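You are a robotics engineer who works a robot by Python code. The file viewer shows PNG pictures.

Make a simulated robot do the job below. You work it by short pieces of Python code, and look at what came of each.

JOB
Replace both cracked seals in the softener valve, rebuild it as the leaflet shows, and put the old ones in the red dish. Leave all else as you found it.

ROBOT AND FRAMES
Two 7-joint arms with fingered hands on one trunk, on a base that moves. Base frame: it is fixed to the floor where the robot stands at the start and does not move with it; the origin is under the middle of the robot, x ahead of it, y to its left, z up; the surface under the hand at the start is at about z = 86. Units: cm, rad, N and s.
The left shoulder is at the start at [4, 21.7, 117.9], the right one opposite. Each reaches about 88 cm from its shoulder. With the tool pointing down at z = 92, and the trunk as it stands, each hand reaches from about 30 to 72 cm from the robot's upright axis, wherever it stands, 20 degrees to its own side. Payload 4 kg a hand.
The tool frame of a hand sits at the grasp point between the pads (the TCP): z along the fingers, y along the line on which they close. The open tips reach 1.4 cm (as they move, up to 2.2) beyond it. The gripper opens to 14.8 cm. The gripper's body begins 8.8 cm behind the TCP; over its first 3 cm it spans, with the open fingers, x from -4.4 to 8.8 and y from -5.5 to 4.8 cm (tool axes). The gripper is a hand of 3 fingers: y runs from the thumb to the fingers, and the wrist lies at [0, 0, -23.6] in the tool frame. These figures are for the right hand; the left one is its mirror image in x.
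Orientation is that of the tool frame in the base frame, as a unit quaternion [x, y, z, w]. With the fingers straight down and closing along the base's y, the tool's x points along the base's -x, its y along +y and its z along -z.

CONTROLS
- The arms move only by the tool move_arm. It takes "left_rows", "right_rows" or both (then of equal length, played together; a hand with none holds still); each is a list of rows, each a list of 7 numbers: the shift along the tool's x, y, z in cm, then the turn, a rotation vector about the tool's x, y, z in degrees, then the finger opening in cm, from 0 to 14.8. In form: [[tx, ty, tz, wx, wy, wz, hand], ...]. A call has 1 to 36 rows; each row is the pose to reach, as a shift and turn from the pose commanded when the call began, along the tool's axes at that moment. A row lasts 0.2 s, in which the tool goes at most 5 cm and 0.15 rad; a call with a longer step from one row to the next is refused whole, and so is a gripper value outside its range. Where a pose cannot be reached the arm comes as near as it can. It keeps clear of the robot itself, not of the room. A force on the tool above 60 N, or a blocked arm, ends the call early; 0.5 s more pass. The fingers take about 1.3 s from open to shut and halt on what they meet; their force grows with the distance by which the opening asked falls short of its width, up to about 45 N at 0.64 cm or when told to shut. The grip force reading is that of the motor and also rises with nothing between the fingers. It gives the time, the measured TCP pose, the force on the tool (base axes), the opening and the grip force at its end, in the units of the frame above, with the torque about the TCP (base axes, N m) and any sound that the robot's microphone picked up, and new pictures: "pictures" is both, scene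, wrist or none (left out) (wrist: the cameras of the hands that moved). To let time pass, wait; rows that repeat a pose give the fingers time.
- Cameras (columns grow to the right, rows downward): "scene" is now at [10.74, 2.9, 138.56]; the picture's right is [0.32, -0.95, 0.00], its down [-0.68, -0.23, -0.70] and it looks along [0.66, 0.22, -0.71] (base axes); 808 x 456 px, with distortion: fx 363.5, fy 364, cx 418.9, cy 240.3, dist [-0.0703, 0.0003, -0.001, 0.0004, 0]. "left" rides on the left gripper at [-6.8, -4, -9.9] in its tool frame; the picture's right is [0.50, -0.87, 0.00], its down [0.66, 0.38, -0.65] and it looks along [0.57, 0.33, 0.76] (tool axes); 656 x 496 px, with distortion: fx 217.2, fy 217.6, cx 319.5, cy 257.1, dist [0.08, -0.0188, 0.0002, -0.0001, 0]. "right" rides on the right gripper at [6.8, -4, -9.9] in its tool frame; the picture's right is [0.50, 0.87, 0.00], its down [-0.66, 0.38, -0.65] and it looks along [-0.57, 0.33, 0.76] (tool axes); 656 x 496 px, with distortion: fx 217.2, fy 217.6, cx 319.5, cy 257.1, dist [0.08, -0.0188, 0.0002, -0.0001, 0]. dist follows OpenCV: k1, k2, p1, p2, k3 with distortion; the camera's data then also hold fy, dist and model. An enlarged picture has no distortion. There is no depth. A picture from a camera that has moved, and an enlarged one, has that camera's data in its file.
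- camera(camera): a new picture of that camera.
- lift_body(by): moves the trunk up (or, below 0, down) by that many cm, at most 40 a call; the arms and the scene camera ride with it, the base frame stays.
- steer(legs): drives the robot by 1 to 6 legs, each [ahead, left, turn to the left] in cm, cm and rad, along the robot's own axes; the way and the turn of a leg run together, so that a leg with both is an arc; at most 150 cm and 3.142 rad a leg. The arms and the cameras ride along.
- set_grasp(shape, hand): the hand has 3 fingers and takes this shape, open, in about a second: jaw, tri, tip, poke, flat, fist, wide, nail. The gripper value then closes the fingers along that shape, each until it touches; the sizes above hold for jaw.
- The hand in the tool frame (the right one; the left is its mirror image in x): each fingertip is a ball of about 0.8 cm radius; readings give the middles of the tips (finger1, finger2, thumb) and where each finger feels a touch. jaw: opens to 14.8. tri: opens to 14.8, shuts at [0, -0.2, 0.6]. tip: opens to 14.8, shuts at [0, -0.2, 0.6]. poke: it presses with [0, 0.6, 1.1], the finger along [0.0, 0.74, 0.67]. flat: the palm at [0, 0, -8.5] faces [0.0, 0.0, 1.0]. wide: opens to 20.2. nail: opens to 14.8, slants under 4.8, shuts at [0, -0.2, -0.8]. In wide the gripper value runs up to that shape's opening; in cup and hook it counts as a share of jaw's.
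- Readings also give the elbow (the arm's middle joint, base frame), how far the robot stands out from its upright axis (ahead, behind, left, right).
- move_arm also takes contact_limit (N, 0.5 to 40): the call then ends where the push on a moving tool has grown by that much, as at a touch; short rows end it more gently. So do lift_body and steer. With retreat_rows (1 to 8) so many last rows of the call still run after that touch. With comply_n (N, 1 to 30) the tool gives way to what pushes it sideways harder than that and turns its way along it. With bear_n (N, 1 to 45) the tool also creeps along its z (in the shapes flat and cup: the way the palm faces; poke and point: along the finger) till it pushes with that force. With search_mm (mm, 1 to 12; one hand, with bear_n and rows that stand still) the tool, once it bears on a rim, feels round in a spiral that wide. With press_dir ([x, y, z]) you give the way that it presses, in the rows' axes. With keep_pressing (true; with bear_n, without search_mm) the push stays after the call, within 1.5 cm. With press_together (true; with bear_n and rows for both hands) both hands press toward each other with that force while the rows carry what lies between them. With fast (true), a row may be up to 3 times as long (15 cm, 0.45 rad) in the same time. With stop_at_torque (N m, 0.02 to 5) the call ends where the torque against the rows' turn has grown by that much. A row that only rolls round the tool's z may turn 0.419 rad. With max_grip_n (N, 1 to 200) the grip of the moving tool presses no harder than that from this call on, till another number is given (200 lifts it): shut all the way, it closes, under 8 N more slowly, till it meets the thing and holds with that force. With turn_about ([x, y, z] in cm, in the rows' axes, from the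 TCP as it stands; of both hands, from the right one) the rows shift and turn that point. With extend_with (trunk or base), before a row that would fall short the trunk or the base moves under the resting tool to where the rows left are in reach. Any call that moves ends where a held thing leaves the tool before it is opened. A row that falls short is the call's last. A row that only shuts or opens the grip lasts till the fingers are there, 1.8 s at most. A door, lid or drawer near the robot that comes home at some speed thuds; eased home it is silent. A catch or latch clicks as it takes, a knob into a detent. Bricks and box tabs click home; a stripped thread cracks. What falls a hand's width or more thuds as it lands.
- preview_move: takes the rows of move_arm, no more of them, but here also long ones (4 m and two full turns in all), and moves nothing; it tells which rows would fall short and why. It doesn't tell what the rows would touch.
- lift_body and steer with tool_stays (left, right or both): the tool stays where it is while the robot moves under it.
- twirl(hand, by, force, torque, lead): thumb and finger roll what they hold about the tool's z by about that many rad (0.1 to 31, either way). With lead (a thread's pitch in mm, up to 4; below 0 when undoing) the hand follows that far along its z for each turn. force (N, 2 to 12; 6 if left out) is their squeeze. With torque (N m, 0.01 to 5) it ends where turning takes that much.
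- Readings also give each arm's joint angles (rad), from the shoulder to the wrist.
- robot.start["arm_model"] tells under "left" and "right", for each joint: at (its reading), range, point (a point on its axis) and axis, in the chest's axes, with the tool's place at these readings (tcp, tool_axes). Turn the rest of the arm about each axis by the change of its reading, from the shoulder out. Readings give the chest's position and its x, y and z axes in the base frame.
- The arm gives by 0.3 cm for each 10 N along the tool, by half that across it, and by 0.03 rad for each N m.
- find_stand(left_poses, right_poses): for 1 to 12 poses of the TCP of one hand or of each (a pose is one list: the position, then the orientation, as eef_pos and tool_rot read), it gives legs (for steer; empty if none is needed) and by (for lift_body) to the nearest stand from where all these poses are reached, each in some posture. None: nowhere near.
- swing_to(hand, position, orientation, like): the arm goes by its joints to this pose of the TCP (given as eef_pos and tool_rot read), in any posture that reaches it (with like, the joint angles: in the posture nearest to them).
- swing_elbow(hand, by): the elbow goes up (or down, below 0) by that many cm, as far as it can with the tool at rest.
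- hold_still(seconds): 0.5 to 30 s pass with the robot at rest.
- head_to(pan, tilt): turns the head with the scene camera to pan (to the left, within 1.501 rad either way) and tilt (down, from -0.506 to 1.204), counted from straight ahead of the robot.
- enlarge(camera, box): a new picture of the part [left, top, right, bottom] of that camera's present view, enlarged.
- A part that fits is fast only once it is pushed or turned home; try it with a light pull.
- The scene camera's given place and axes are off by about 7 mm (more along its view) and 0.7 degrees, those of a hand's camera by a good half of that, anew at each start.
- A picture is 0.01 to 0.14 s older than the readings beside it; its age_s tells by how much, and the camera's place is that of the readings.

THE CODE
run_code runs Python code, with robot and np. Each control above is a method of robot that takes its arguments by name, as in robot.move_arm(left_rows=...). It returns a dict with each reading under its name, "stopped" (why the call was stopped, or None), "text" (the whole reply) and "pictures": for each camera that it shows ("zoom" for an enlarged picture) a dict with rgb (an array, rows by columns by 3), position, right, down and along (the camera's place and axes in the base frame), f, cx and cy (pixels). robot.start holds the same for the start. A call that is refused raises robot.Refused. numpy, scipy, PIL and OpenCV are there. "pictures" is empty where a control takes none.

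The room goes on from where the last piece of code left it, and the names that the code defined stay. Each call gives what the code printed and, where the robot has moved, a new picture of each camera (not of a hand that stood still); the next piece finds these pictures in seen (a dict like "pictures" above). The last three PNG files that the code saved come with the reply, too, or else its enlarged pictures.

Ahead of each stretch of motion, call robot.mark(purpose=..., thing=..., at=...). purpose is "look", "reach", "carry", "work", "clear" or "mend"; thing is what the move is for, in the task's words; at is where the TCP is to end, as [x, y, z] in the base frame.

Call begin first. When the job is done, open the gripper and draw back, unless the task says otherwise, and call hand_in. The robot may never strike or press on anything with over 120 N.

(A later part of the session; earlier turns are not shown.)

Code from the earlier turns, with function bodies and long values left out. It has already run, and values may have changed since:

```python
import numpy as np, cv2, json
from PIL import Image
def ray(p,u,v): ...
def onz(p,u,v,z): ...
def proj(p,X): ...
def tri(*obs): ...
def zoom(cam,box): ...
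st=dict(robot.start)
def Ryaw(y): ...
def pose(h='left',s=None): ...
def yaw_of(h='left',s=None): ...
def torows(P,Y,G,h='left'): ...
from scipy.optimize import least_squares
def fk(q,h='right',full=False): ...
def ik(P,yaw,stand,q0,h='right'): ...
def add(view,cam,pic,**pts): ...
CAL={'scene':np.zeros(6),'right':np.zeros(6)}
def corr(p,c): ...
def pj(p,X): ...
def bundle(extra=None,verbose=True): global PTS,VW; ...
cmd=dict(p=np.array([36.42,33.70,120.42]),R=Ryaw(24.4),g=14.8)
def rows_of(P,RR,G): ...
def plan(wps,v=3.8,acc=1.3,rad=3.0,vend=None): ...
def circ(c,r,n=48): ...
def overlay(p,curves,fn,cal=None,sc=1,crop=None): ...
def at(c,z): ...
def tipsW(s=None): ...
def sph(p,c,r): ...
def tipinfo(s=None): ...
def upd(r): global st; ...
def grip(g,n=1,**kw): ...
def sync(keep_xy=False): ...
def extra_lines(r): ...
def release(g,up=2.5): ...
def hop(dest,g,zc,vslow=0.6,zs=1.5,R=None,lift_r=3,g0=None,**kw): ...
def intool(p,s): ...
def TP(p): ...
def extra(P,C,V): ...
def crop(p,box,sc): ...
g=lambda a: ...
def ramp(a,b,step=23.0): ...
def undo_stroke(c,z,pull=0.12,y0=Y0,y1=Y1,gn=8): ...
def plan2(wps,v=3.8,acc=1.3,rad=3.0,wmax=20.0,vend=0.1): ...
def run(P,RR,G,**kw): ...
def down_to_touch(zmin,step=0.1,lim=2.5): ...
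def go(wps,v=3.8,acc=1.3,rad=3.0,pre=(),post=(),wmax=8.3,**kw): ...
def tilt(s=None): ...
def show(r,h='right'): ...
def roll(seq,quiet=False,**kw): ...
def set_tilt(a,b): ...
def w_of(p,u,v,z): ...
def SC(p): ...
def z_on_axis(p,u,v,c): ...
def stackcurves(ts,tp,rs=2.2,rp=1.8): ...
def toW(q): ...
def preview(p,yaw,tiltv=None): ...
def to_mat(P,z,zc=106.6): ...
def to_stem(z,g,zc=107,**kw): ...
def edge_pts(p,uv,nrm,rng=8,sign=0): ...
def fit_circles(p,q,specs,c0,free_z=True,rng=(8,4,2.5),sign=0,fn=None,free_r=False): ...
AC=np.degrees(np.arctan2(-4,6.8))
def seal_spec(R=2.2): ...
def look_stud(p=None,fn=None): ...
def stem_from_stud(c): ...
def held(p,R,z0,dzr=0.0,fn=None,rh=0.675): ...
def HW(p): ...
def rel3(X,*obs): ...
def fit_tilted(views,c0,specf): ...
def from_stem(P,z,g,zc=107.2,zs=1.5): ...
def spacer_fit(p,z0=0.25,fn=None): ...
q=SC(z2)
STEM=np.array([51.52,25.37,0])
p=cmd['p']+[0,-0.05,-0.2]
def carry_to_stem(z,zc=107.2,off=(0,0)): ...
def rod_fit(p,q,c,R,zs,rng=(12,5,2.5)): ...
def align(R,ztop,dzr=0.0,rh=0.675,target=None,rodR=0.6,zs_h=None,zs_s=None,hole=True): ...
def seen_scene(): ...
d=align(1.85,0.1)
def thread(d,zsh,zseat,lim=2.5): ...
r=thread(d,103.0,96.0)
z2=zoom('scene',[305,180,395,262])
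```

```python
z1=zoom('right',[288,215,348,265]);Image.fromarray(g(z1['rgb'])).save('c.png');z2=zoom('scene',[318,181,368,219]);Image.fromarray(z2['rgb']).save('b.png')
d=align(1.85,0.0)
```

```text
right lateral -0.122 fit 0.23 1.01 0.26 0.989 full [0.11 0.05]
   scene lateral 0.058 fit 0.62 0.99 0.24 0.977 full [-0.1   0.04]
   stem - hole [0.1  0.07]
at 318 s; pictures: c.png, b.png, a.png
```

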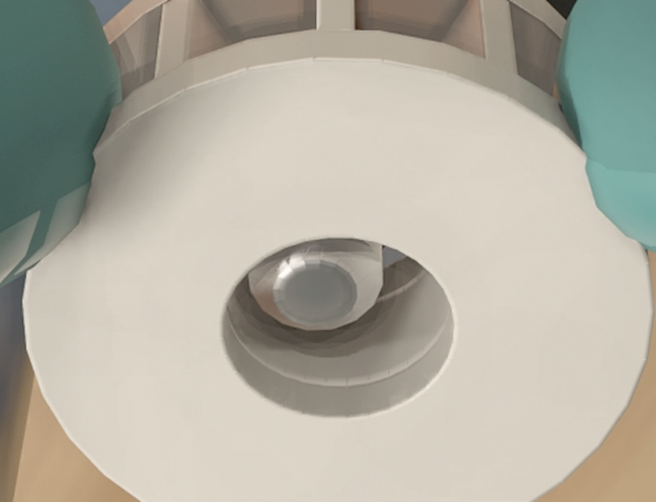

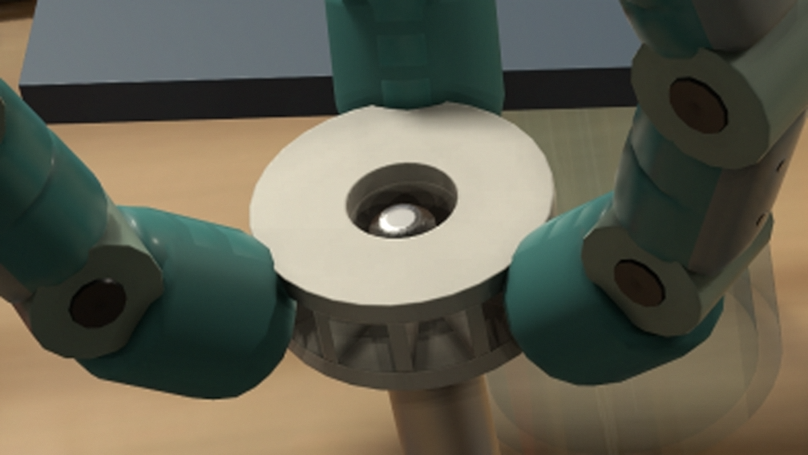

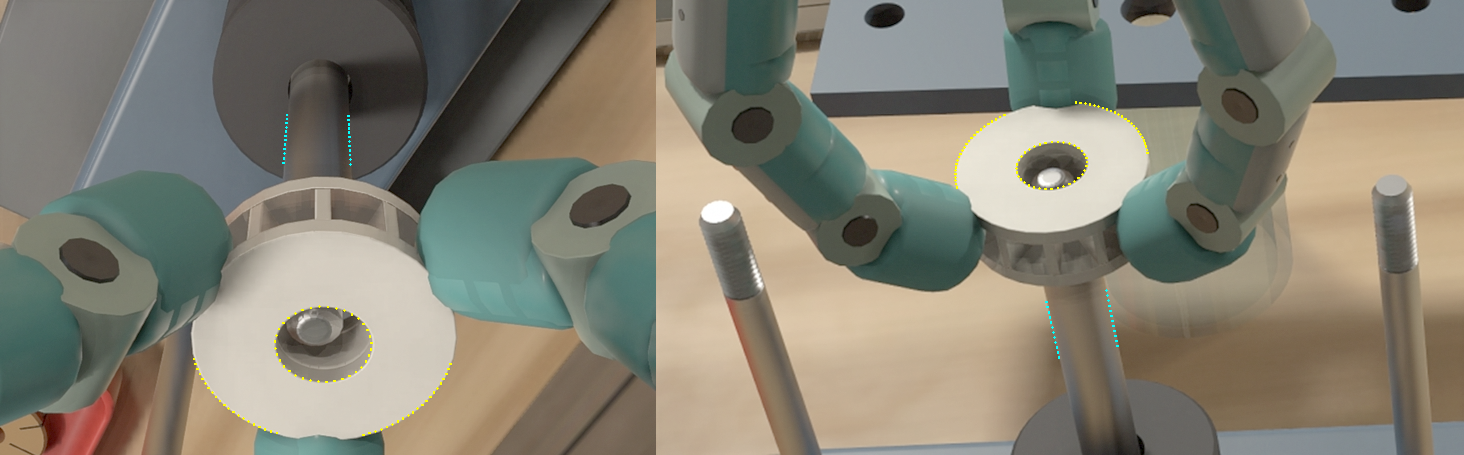

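```python
def slide_in(d,zseat,over=1.4,lim=3):
    p0=cmd['p'].copy();d=np.array(d,float);dv=d*over
    seq=[(p0+dv*f+[0,0,-dz],cmd['yaw'],0) for f,dz in [(0.3,0.01),(0.6,0.03),(0.85,0.06),(1,0.10),(1,0.18),(1,0.3),(1,0.5)]]
    P=p0+d;z=p0[2]-0.5
    while z>zseat+0.9: z-=0.5;seq.append((at(P,z),cmd['yaw'],0))
    for dz in (0.3,0.2,0.15,0.12,0.12,0.12,0.12,0.12):
        z-=dz;seq.append((at(P,z),cmd['yaw'],0))
        if z<zseat-0.35: break
    r=roll(seq,contact_limit=lim)
    if r['stopped']:
        sync(True)
        if cmd['p'][2]>p0[2]-0.4: cmd['p'][:2]=(p0+dv)[:2]
    return r
r=slide_in(d,95.8);tipinfo()
z1=zoom('right',[255,165,385,380]);z2=zoom('scene',[305,180,395,262])
```

```text
stopped: stopped in row 23 (right hand): the forc | t 323.3 | pos [51.69, 25.58, 95.8] | yaw 85.9 tilt [0. 0.] | F [0.2, -0.3, 2.8] | M [-0.01, -0.01, 0.03] | w 2.84 | gf 8.2
   rows 23 cmd [51.72 25.4  95.44] d [-0.03  0.18  0.36] meanF None j7 1.077
   >> ["stopped in row 23 (right hand): the force on the tool changed by as much as was asked; the commanded pose now lies on the row's line, as far along as the tool got"]
   tips [[1.92, 0.99, 0.44], [-1.73, 0.91, 0.44], [0.01, -1.9, 0.51]] centre tool [0.11 0.11] dia 2.42 world [51.57 25.47 95.34] {'right_touch': [[1.61, 0.92, 0.51], [-1.44, 1.01, 0.7], [0.04, -1.64, 0.7]]}
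at 323 s; pictures: scene, right, 328_zoom.png, 329_zoom.png
```

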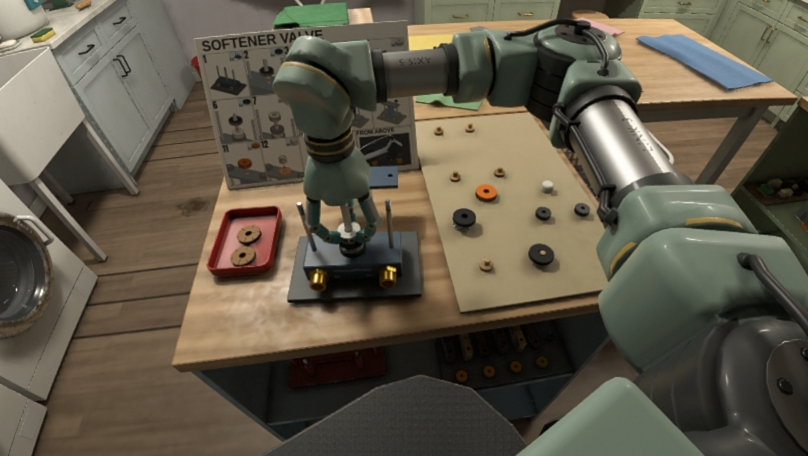

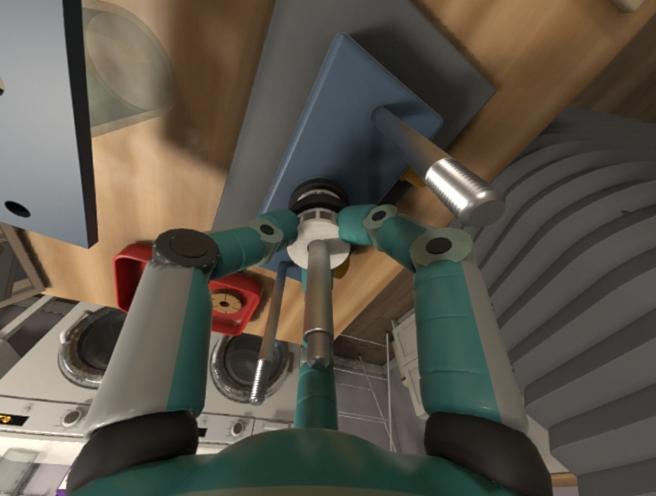

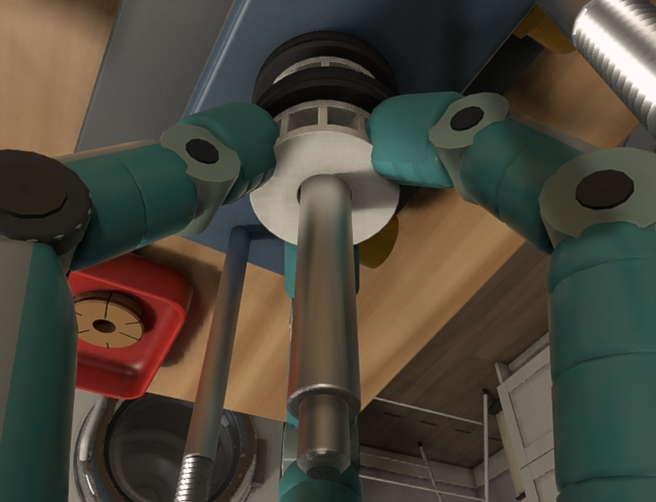

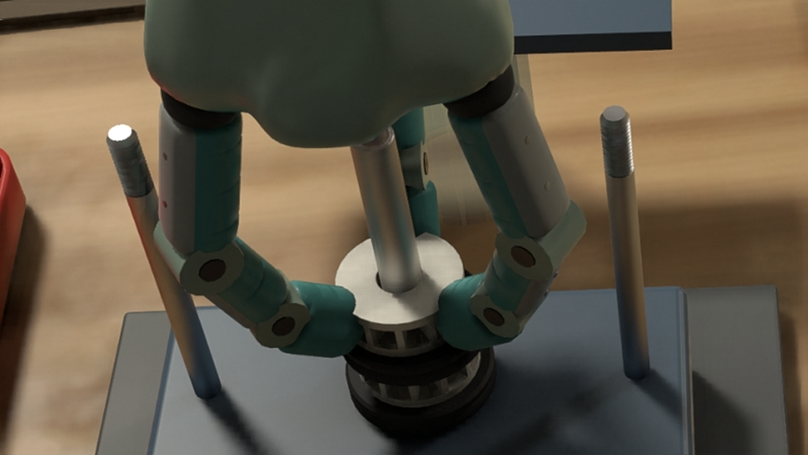

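```python
robot.mark(purpose="clear",thing="middle spacer",at=list(at(cmd['p'],105)))
r=grip(5.0,quiet=True)
robot.mark(purpose="reach",thing="sound seal",at=[58.4,4.9,89.2])
r=from_stem(np.array([58.42,4.88,0]),89.2,5.5)
za=zoom('right',[235,160,405,320]);z2=zoom('scene',[305,195,395,262])
c,k,e=fit_circles(za,TP(za),seal_spec(2.3),[0,0,0.15],sign=1,rng=(14,5,2.5));print('seal in tool',c,e)
```

```text
stopped: None | t 330.1 | pos [58.27, 5.08, 89.28] | yaw 85.9 tilt [-0.16  0.01] | F [0.8, -0.4, 0.6] | M [0.0, 0.0, 0.0] | w 5.4 | gf 0.1
   rows 20 cmd [58.42  4.88 89.2 ] d [-0.15  0.2   0.08] meanF None j7 0.675
seal in tool [-0.05 -0.11  0.13] 0.473540415336145
at 330 s; pictures: scene, right, 333_zoom.png, 334_zoom.png
```

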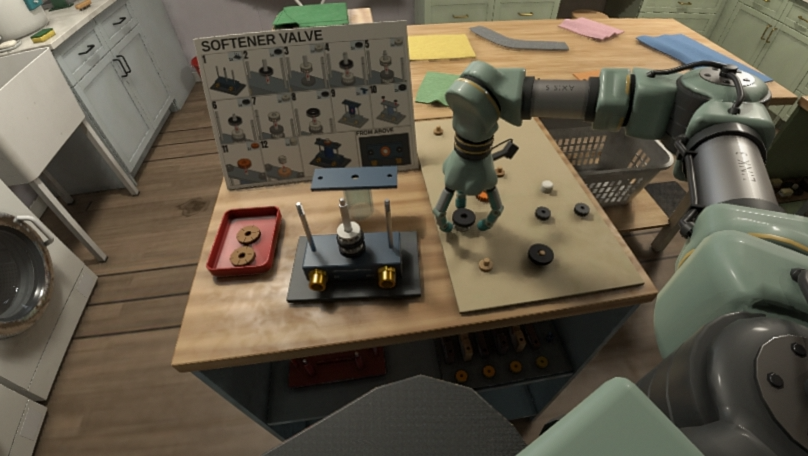

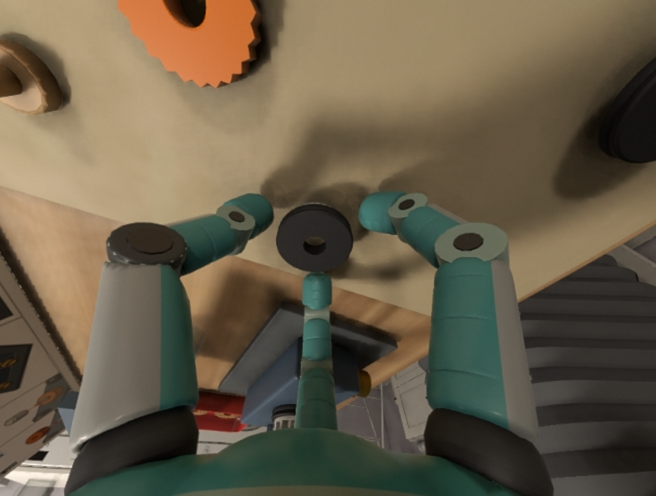

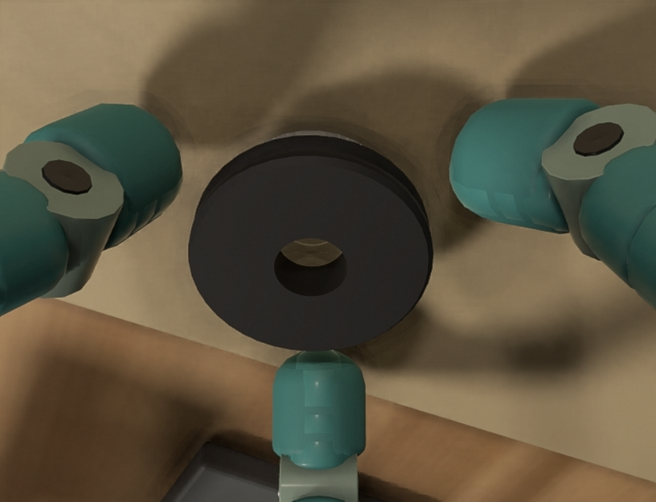

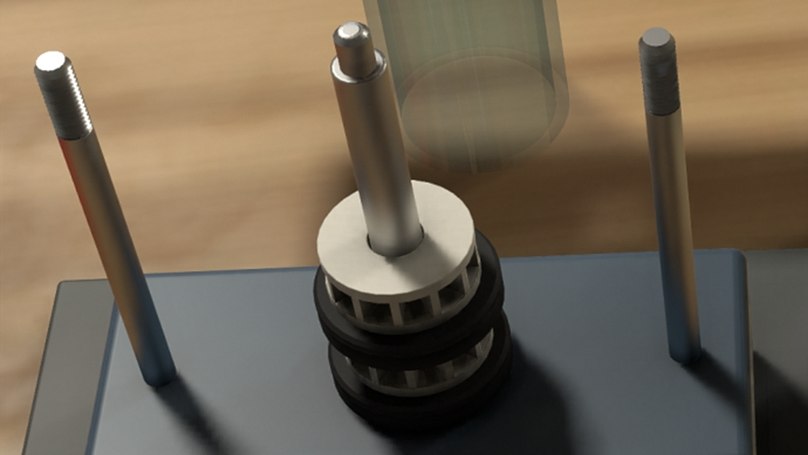

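```python
p=cmd['p']+[0.12,0.03,0.0]
r=run([p,p,p],None,[5.2,0,0],max_grip_n=7);tipinfo()
STEM=np.array([51.58,25.38,0])
if 3.4<r['right_grip_width']<4.4 and r['right_grip_force']>3:
    robot.mark(purpose="carry",thing="sound seal",at=list(at(STEM,96.8)))
    r=carry_to_stem(103.9);tipinfo()
    d=align(2.3,0.05,dzr=0.12)
```

```text
stopped: None | t 331.5 | pos [58.49, 5.08, 88.96] | yaw 85.9 tilt [-0.16  0.01] | F [-1.2, -0.2, 0.5] | M [0.0, 0.01, 0.01] | w 4.12 | gf 6.6
   rows 3 cmd [58.54  4.91 89.2 ] d [-0.05  0.17 -0.24] meanF [-0.1, -0.25, 0.35] j7 0.674
   tips [[2.27, 1.3, 0.5], [-2.46, 1.29, 0.52], [0.06, -2.81, 0.47]] centre tool [-0.09 -0.08] dia 3.87 world [58.57  5.17 88.46] {'right_touch': [[1.81, 1.09, 0.55], [-1.69, 1.12, 0.53], [-0.07, -2.16, 0.55]]}
stopped: None | t 336.2 | pos [51.62, 25.44, 103.9] | yaw 85.9 tilt [0. 0.] | F [0.6, 0.7, -0.3] | M [0.02, -0.01, 0.04] | w 4.05 | gf 7.5
   rows 18 cmd [ 51.58  25.38 103.9 ] d [0.04 0.06 0.  ] meanF None j7 0.99
   tips [[2.27, 1.3, 0.5], [-2.34, 1.31, 0.48], [0.06, -2.81, 0.47]] centre tool [-0.04 -0.11] dia 3.81 world [ 51.73  25.47 103.42] {'right_touch': [[1.88, 1.06, 0.59], [-1.86, 1.22, 0.49], [0.05, -2.2, 0.5]]}
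   right lateral 0.126 fit 0.03 1.0 0.51 0.994 full [-0.03 -0.23]
   scene lateral -0.052 fit 0.07 0.98 0.29 0.965 full [-0.36 -0.1 ]
   stem - hole [-0.11 -0.07]
at 336 s; pictures: scene, right, a.png
```

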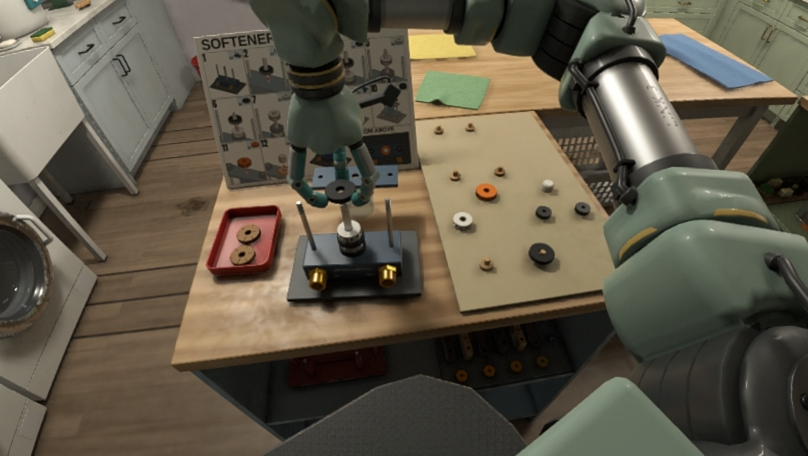

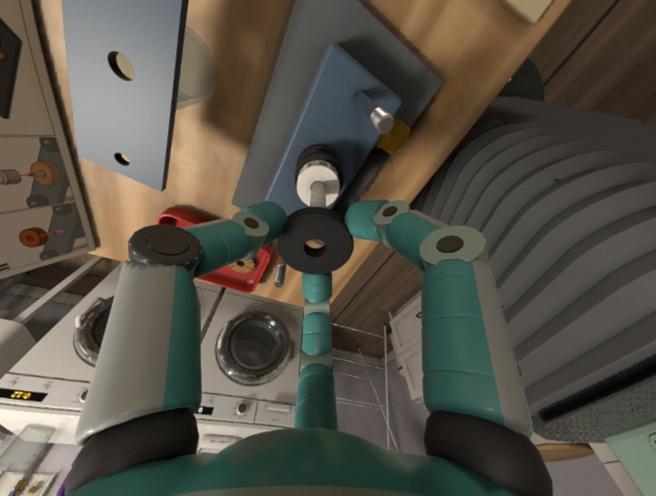

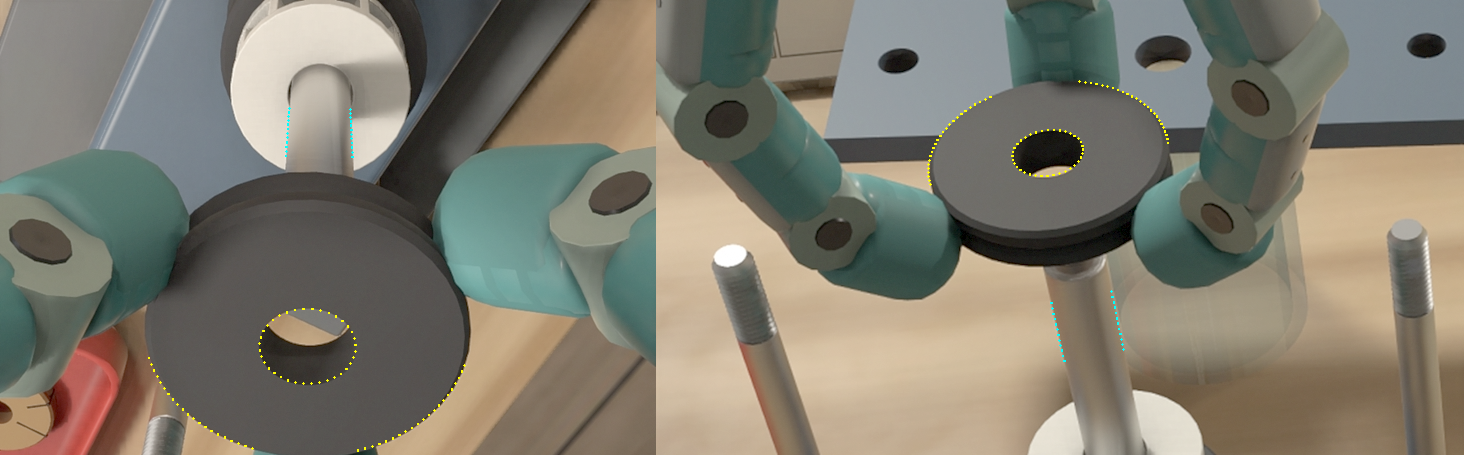

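```python
def thread_all(d,zsh,zseat,R,ztop,dzr):
    r=thread(d,zsh,zseat)
    if r['stopped'] and cmd['p'][2]>zsh-0.7:
        d=align(R,ztop,dzr=dzr)
        if 0.04<np.hypot(*d[:2])<0.35: r=slide_in(d,zseat)
    tipinfo();return r
r=thread_all(d,102.15,96.65,2.3,-0.1,0.12)
z2=zoom('scene',[305,180,395,262]);Image.fromarray(z2['rgb']).save('b.png')
```

```text
stopped: stopped in row 8 (right hand): the force | t 338.2 | pos [51.48, 25.34, 102.07] | yaw 85.8 tilt [0. 0.] | F [0.2, 0.0, 2.6] | M [0.02, -0.03, 0.02] | w 4.02 | gf 7.1
   rows 25 cmd [51.47 25.31 96.25] d [0.01 0.03 5.82] meanF None j7 1.018
   >> ["stopped in row 8 (right hand): the force on the tool changed by as much as was asked; the commanded pose now lies on the row's line, as far along as the tool got"]
   right lateral -0.066 fit 0.48 1.03 0.48 0.98 full [ 0.1  -0.06]
   scene lateral 0.006 fit 0.38 1.0 0.4 0.963 full [-0.12 -0.01]
   stem - hole [0.07 0.02]
stopped: stopped in row 13 (right hand): the forc | t 341.3 | pos [51.49, 25.26, 99.58] | yaw 85.8 tilt [0. 0.] | F [0.5, 1.2, -0.7] | M [0.0, 0.0, -0.01] | w 4.0 | gf 7.2
   rows 20 cmd [51.54 25.33 96.3 ] d [-0.05 -0.07  3.28] meanF None j7 1.044
   >> ["stopped in row 13 (right hand): the force on the tool changed by as much as was asked; the commanded pose now lies on the row's line, as far along as the tool got"]
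   tips [[2.34, 1.36, 0.65], [-2.4, 1.24, 0.57], [0.02, -2.69, 0.64]] centre tool [0.   0.01] dia 3.8 world [51.48 25.26 98.96] {'right_touch': [[1.69, 1.19, 0.56], [-1.92, 1.21, 0.57], [-0.03, -2.18, 0.62]]}
at 341 s; pictures: scene, right, a.png, b.png
```

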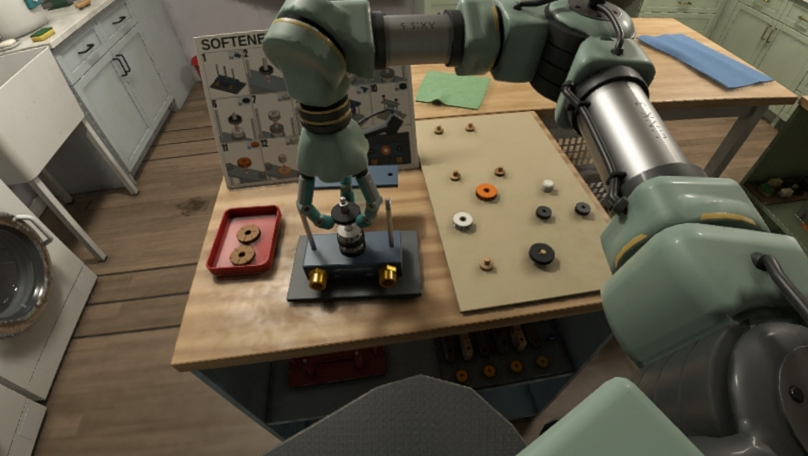

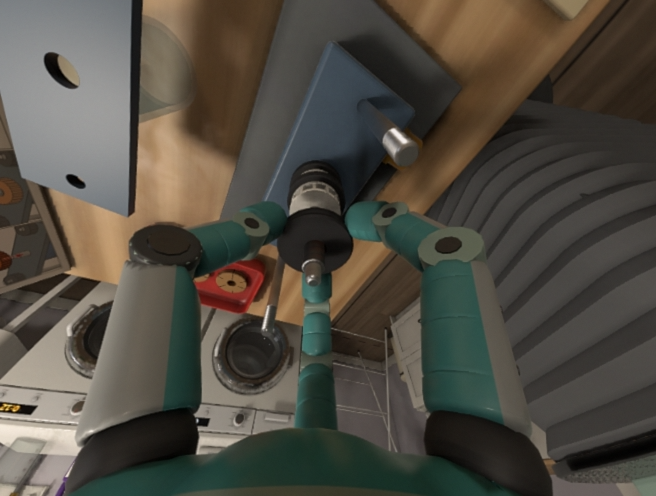

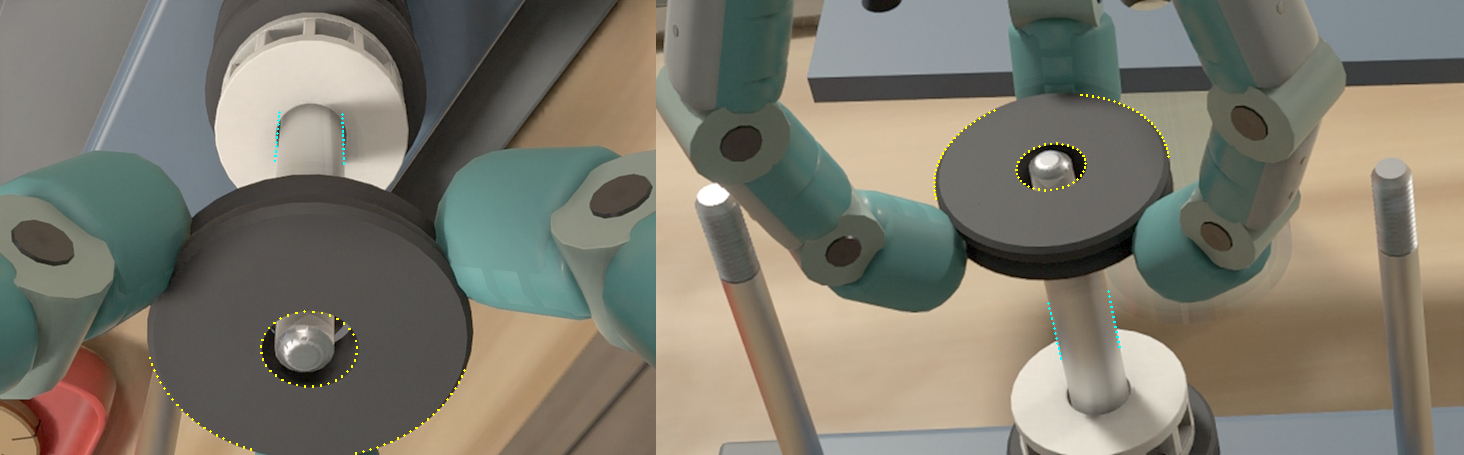

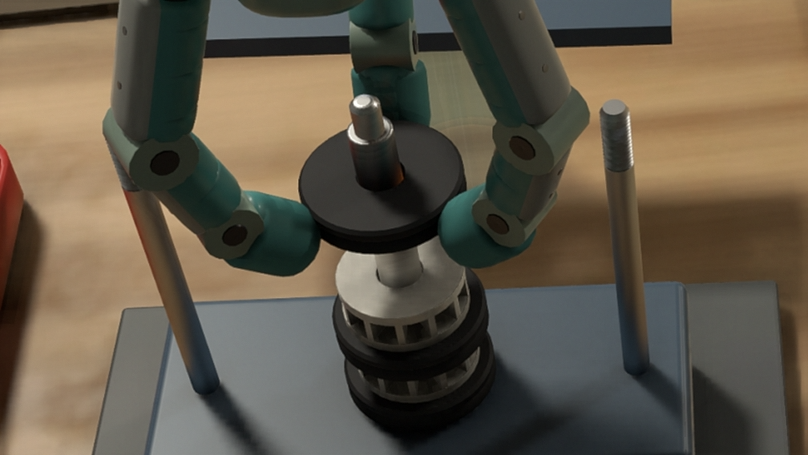

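```python
def seat(zseat,dxy=(0,0),lim=3):
    P=at(cmd['p']+[dxy[0],dxy[1],0],0)
    r=go([dict(p=at(P,zseat+0.5),v=0.5,r=0),dict(p=at(P,zseat-0.4),v=0.12)],contact_limit=lim)
    if r['stopped']: sync(True)
    return r
r=seat(96.65,(0.0,0.07));tipinfo()
z2=zoom('scene',[305,180,395,262])
```

```text
stopped: stopped in row 13 (right hand): the forc | t 344.6 | pos [51.37, 25.3, 96.54] | yaw 85.9 tilt [0. 0.] | F [-0.8, -0.1, 0.5] | M [0.03, 0.03, -0.02] | w 3.93 | gf 6.8
   rows 13 cmd [51.54 25.4  96.25] d [-0.17 -0.1   0.29] meanF None j7 1.075
   >> ["stopped in row 13 (right hand): the force on the tool changed by as much as was asked; the commanded pose now lies on the row's line, as far along as the tool got"]
   tips [[2.2, 1.31, 0.44], [-2.16, 1.24, 0.5], [-0.04, -2.56, 0.49]] centre tool [ 0.04 -0.02] dia 3.48 world [51.39 25.26 96.06] {'right_touch': [[1.72, 1.03, 0.51], [-1.8, 1.24, 0.5], [0.02, -2.22, 0.49]]}
at 345 s; pictures: scene, right, 350_zoom.png
```

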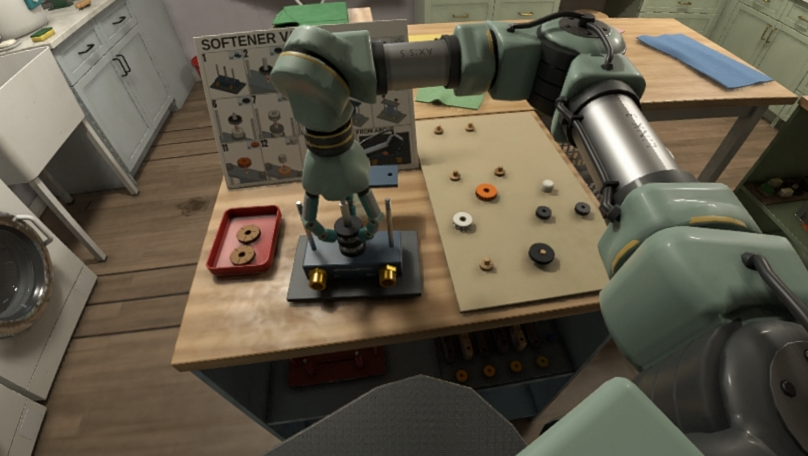

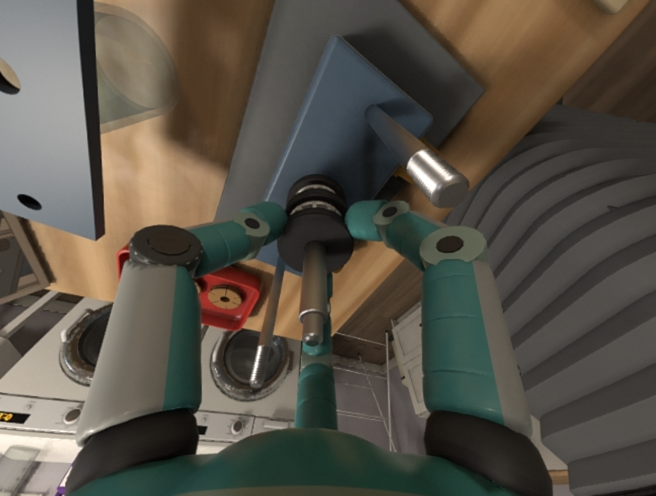

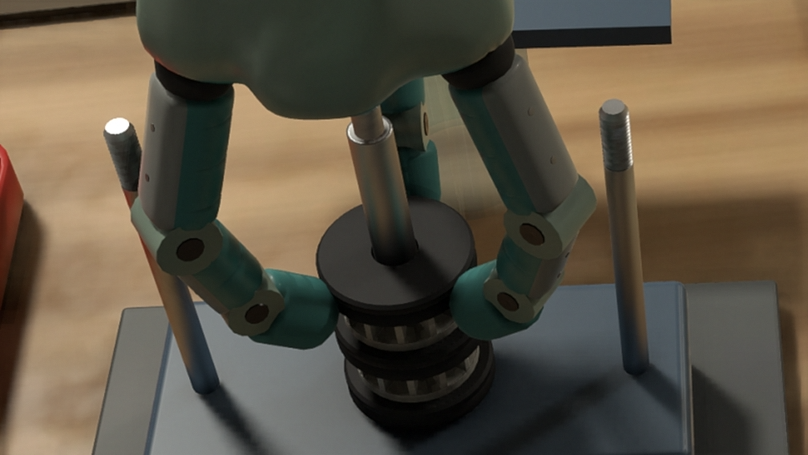

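```python
cmd['p'][:2]+=[-0.08,-0.05]
robot.mark(purpose="clear",thing="sound seal",at=list(at(cmd['p'],105)))
r=grip(5.5,quiet=True)
robot.mark(purpose="reach",thing="top spacer",at=[58.45,5.1,88.45])
r=from_stem(np.array([58.45,5.1,0]),88.45,4.7)
za=zoom('right',[235,160,405,320]);z2=zoom('scene',[305,195,395,262])
c,k,e=spacer_fit(za);print('spacer in tool',c,e)
```

```text
stopped: None | t 350.7 | pos [58.36, 5.09, 88.33] | yaw 85.9 tilt [0. 0.] | F [0.3, 0.2, -0.2] | M [0.02, 0.01, -0.01] | w 4.81 | gf 0.0
   rows 20 cmd [58.45  5.1  88.45] d [-0.09 -0.01 -0.12] meanF None j7 0.681
spacer in tool [-0.2   0.16  0.25] 0.24571175443774768
at 351 s; pictures: scene, right, 354_zoom.png, 355_zoom.png
```

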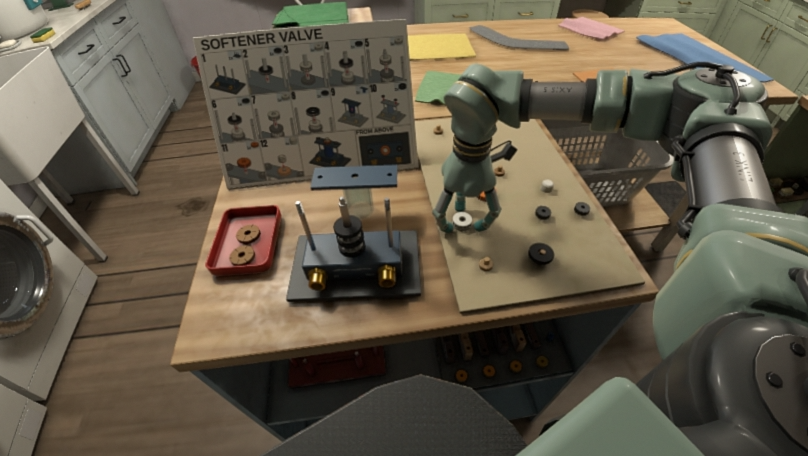

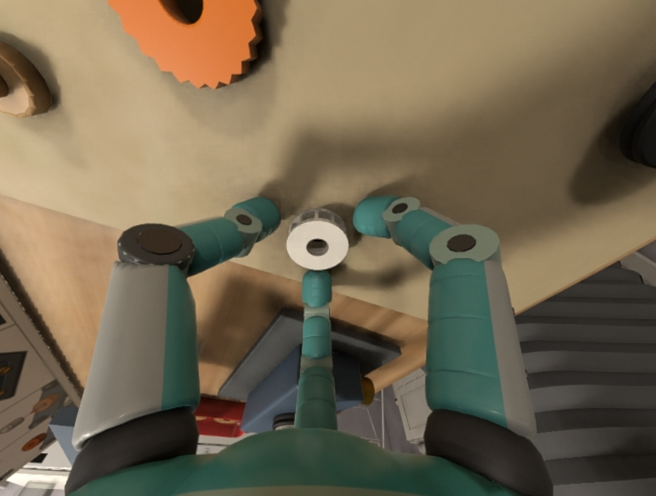

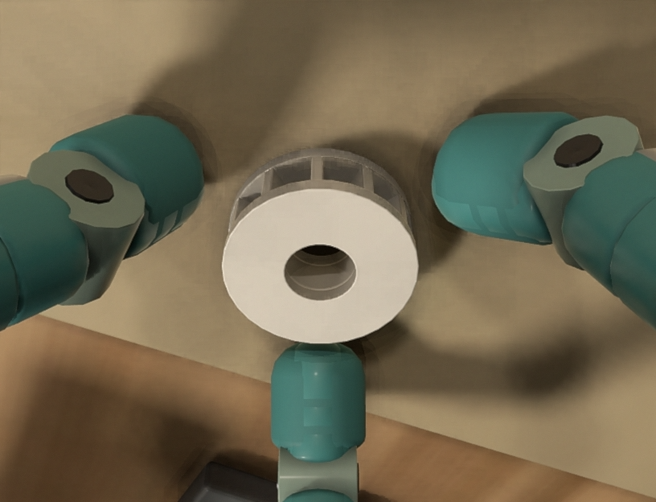

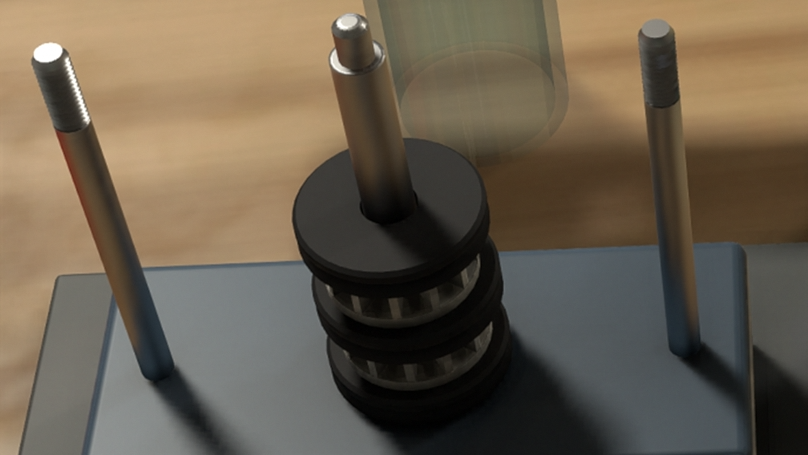

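```python
p=cmd['p']+[-0.08,0.12,0.0]
r=run([p,p,p],None,[4.5,0,0],max_grip_n=7);tipinfo()
if 2.7<r['right_grip_width']<3.6 and r['right_grip_force']>3:
    robot.mark(purpose="carry",thing="top spacer",at=list(at(STEM,98.3)))
    r=carry_to_stem(104.5);tipinfo()
    d=align(1.85,0.15,zs_h=np.linspace(97.6,99.4,12))
```

```text
stopped: None | t 352.2 | pos [58.41, 5.19, 88.46] | yaw 85.9 tilt [-0.16  0.01] | F [0.8, -0.7, 0.5] | M [-0.03, 0.02, 0.02] | w 3.19 | gf 7.2
   rows 3 cmd [58.37  5.22 88.45] d [ 0.04 -0.03  0.01] meanF [0.34, 0.25, 0.41] j7 0.684
   tips [[2.0, 1.24, 0.55], [-1.95, 1.11, 0.66], [-0.07, -2.37, 0.51]] centre tool [ 0.07 -0.05] dia 3.05 world [58.45  5.12 87.89] {'right_touch': [[1.49, 0.99, 0.58], [-1.55, 0.94, 0.55], [0.05, -1.69, 0.49]]}
stopped: None | t 356.9 | pos [51.72, 25.24, 104.38] | yaw 85.9 tilt [0. 0.] | F [0.4, 0.4, -0.2] | M [0.02, -0.03, 0.0] | w 3.17 | gf 6.8
   rows 18 cmd [ 51.58  25.38 104.5 ] d [ 0.14 -0.14 -0.12] meanF None j7 0.974
   tips [[1.98, 1.11, 0.45], [-2.01, 1.15, 0.61], [0.12, -2.39, 0.55]] centre tool [-0.03 -0.07] dia 3.05 world [ 51.79  25.26 103.84] {'right_touch': [[1.49, 1.0, 0.74], [-1.58, 0.98, 0.64], [-0.03, -1.67, 0.63]]}
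   right lateral 0.126 fit 0.22 1.02 0.23 0.982 full [-0.18  0.09]
   scene lateral 0.035 fit 0.07 0.99 0.26 0.979 full [-0.39 -0.02]
   stem - hole [-0.14  0.01]
at 357 s; pictures: scene, right, a.png
```

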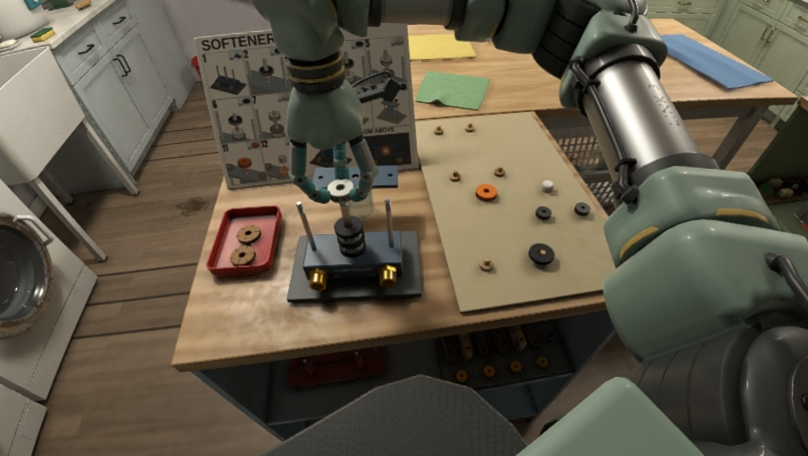

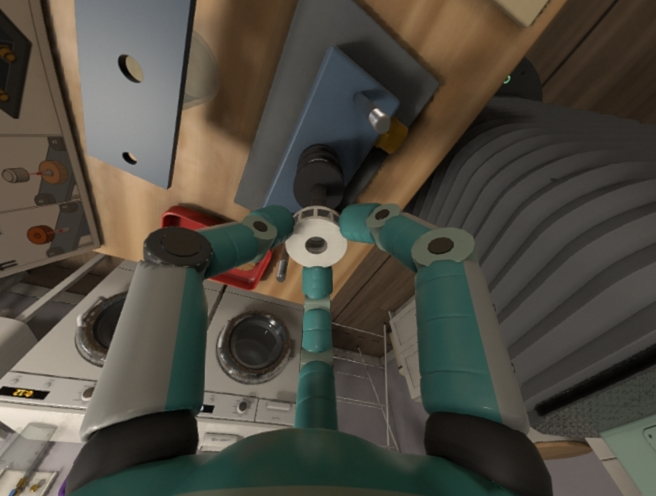

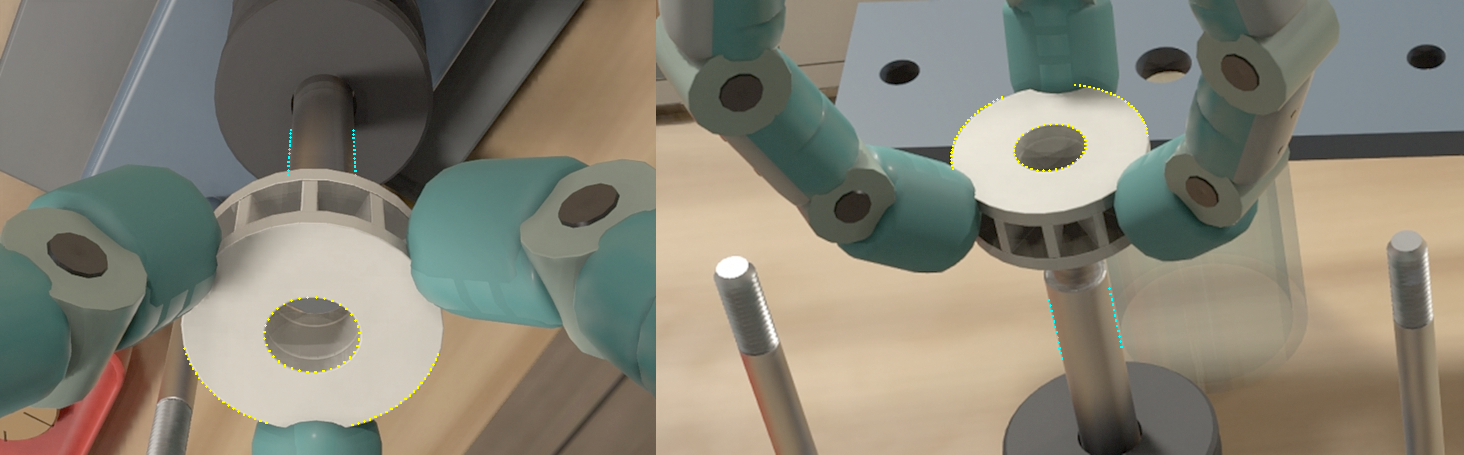

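```python
DRIFT=np.array([0.07,0.04,0])
def thread_all(d,zsh,zseat,R,ztop,dzr,**kw):
    r=thread(d+DRIFT,zsh,zseat,lim=3)
    if r['stopped'] and cmd['p'][2]>zsh-0.7:
        d=align(R,ztop,dzr=dzr,**kw)
        if 0.04<np.hypot(*d[:2])<0.35: r=slide_in(d,zseat,lim=3.5)
    tipinfo();return r
r=thread_all(d,102.95,98.25,1.85,0.05,0.0,zs_h=np.linspace(97.3,98.3,10))
z2=zoom('scene',[305,180,395,262]);Image.fromarray(z2['rgb']).save('b.png')
```

```text
stopped: stopped in row 8 (right hand): the force | t 359.0 | pos [51.59, 25.43, 102.94] | yaw 85.9 tilt [0. 0.] | F [0.5, -0.1, 2.0] | M [0.06, -0.03, -0.01] | w 3.11 | gf 6.5
   rows 23 cmd [51.51 25.43 97.85] d [ 0.08 -0.    5.09] meanF None j7 0.998
   >> ["stopped in row 8 (right hand): the force on the tool changed by as much as was asked; the commanded pose now lies on the row's line, as far along as the tool got"]
   right lateral 0.118 fit 0.03 0.98 0.41 0.974 full [-0.1  -0.06]
   scene lateral -0.106 fit 0.3 0.99 0.44 0.968 full [ 0.02 -0.1 ]
   stem - hole [-0.08 -0.12]
stopped: stopped in row 20 (right hand): the forc | t 363.6 | pos [51.53, 25.39, 98.16] | yaw 85.9 tilt [0. 0.] | F [0.8, 0.2, -1.0] | M [0.0, 0.03, -0.01] | w 3.03 | gf 7.2
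   rows 21 cmd [51.43 25.32 97.81] d [0.1  0.07 0.35] meanF None j7 1.056
   >> ["stopped in row 20 (right hand): the force on the tool changed by as much as was asked; the commanded pose now lies on the row's line, as far along as the tool got"]
   tips [[1.76, 0.94, 0.43], [-1.83, 0.87, 0.41], [0.0, -1.99, 0.57]] centre tool [-0.02  0.01] dia 2.41 world [51.52 25.41 97.69] {'right_touch': [[1.46, 0.92, 0.39], [-1.68, 0.9, 0.42], [-0.03, -1.86, 0.53]]}
at 364 s; pictures: scene, right, a.png, b.png
```

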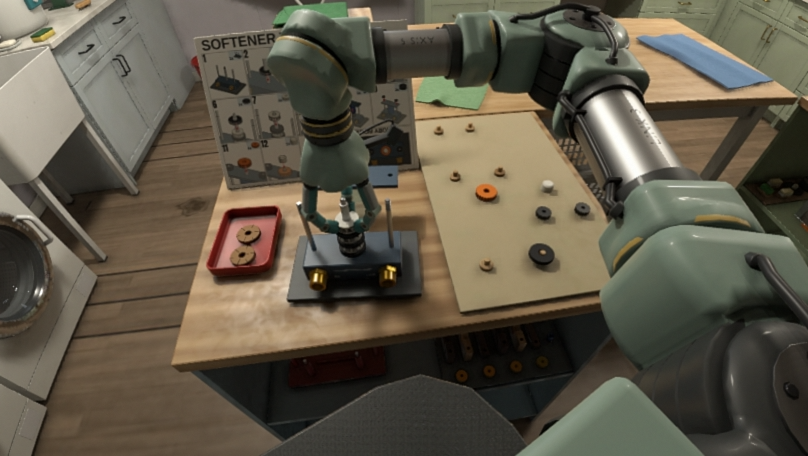

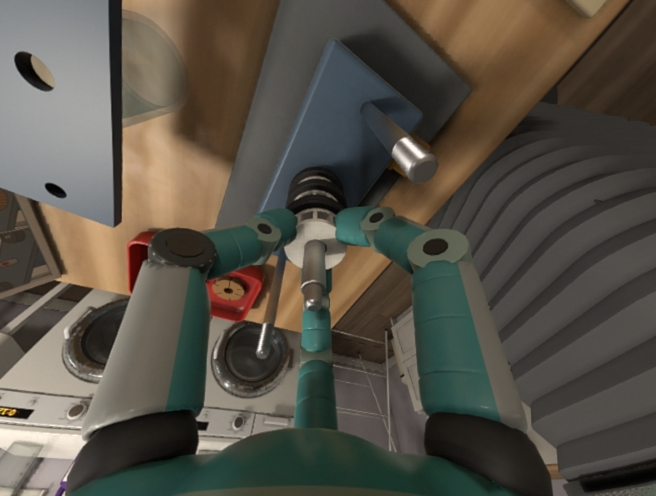

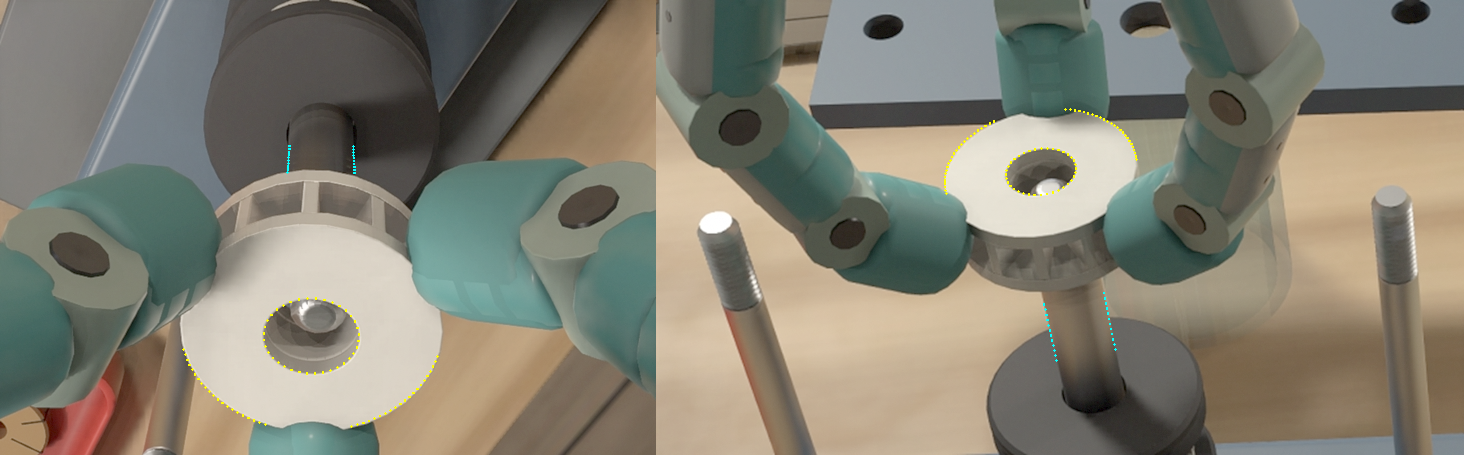

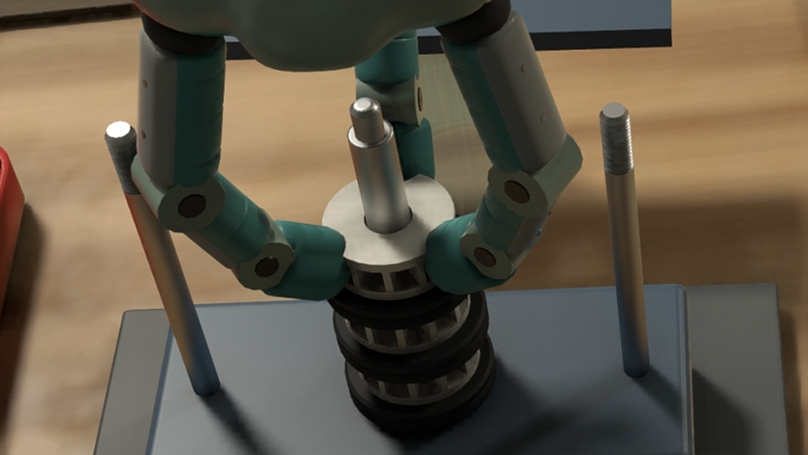

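```python
DRIFT=np.zeros(3)
cmd['p'][:2]+=[0.05,0.04]
robot.mark(purpose="clear",thing="top spacer",at=list(at(cmd['p'],105)))
r=grip(5.0,quiet=True)
robot.mark(purpose="reach",thing="second new seal",at=[48.5,-6.9,88.62])
r=from_stem(np.array([48.5,-6.9,0]),89.0,5.8)
za=zoom('right',[235,160,405,320]);z2=zoom('scene',[305,195,395,262])
c,k,e=fit_circles(za,TP(za),seal_spec(2.3),[0,0,0.55],sign=1,rng=(14,5,2.5));print('seal in tool',c,e)
```

```text
stopped: None | t 370.2 | pos [48.61, -6.91, 88.95] | yaw 85.9 tilt [-0.08  0.08] | F [0.2, 0.3, -1.0] | M [0.01, -0.02, -0.04] | w 5.46 | gf 0.1
   rows 22 cmd [48.5 -6.9 89. ] d [ 0.11 -0.01 -0.05] meanF None j7 0.607
seal in tool [-0.16  0.14  0.7 ] 0.6935035799341585
at 370 s; pictures: scene, right, 372_zoom.png, 373_zoom.png
```

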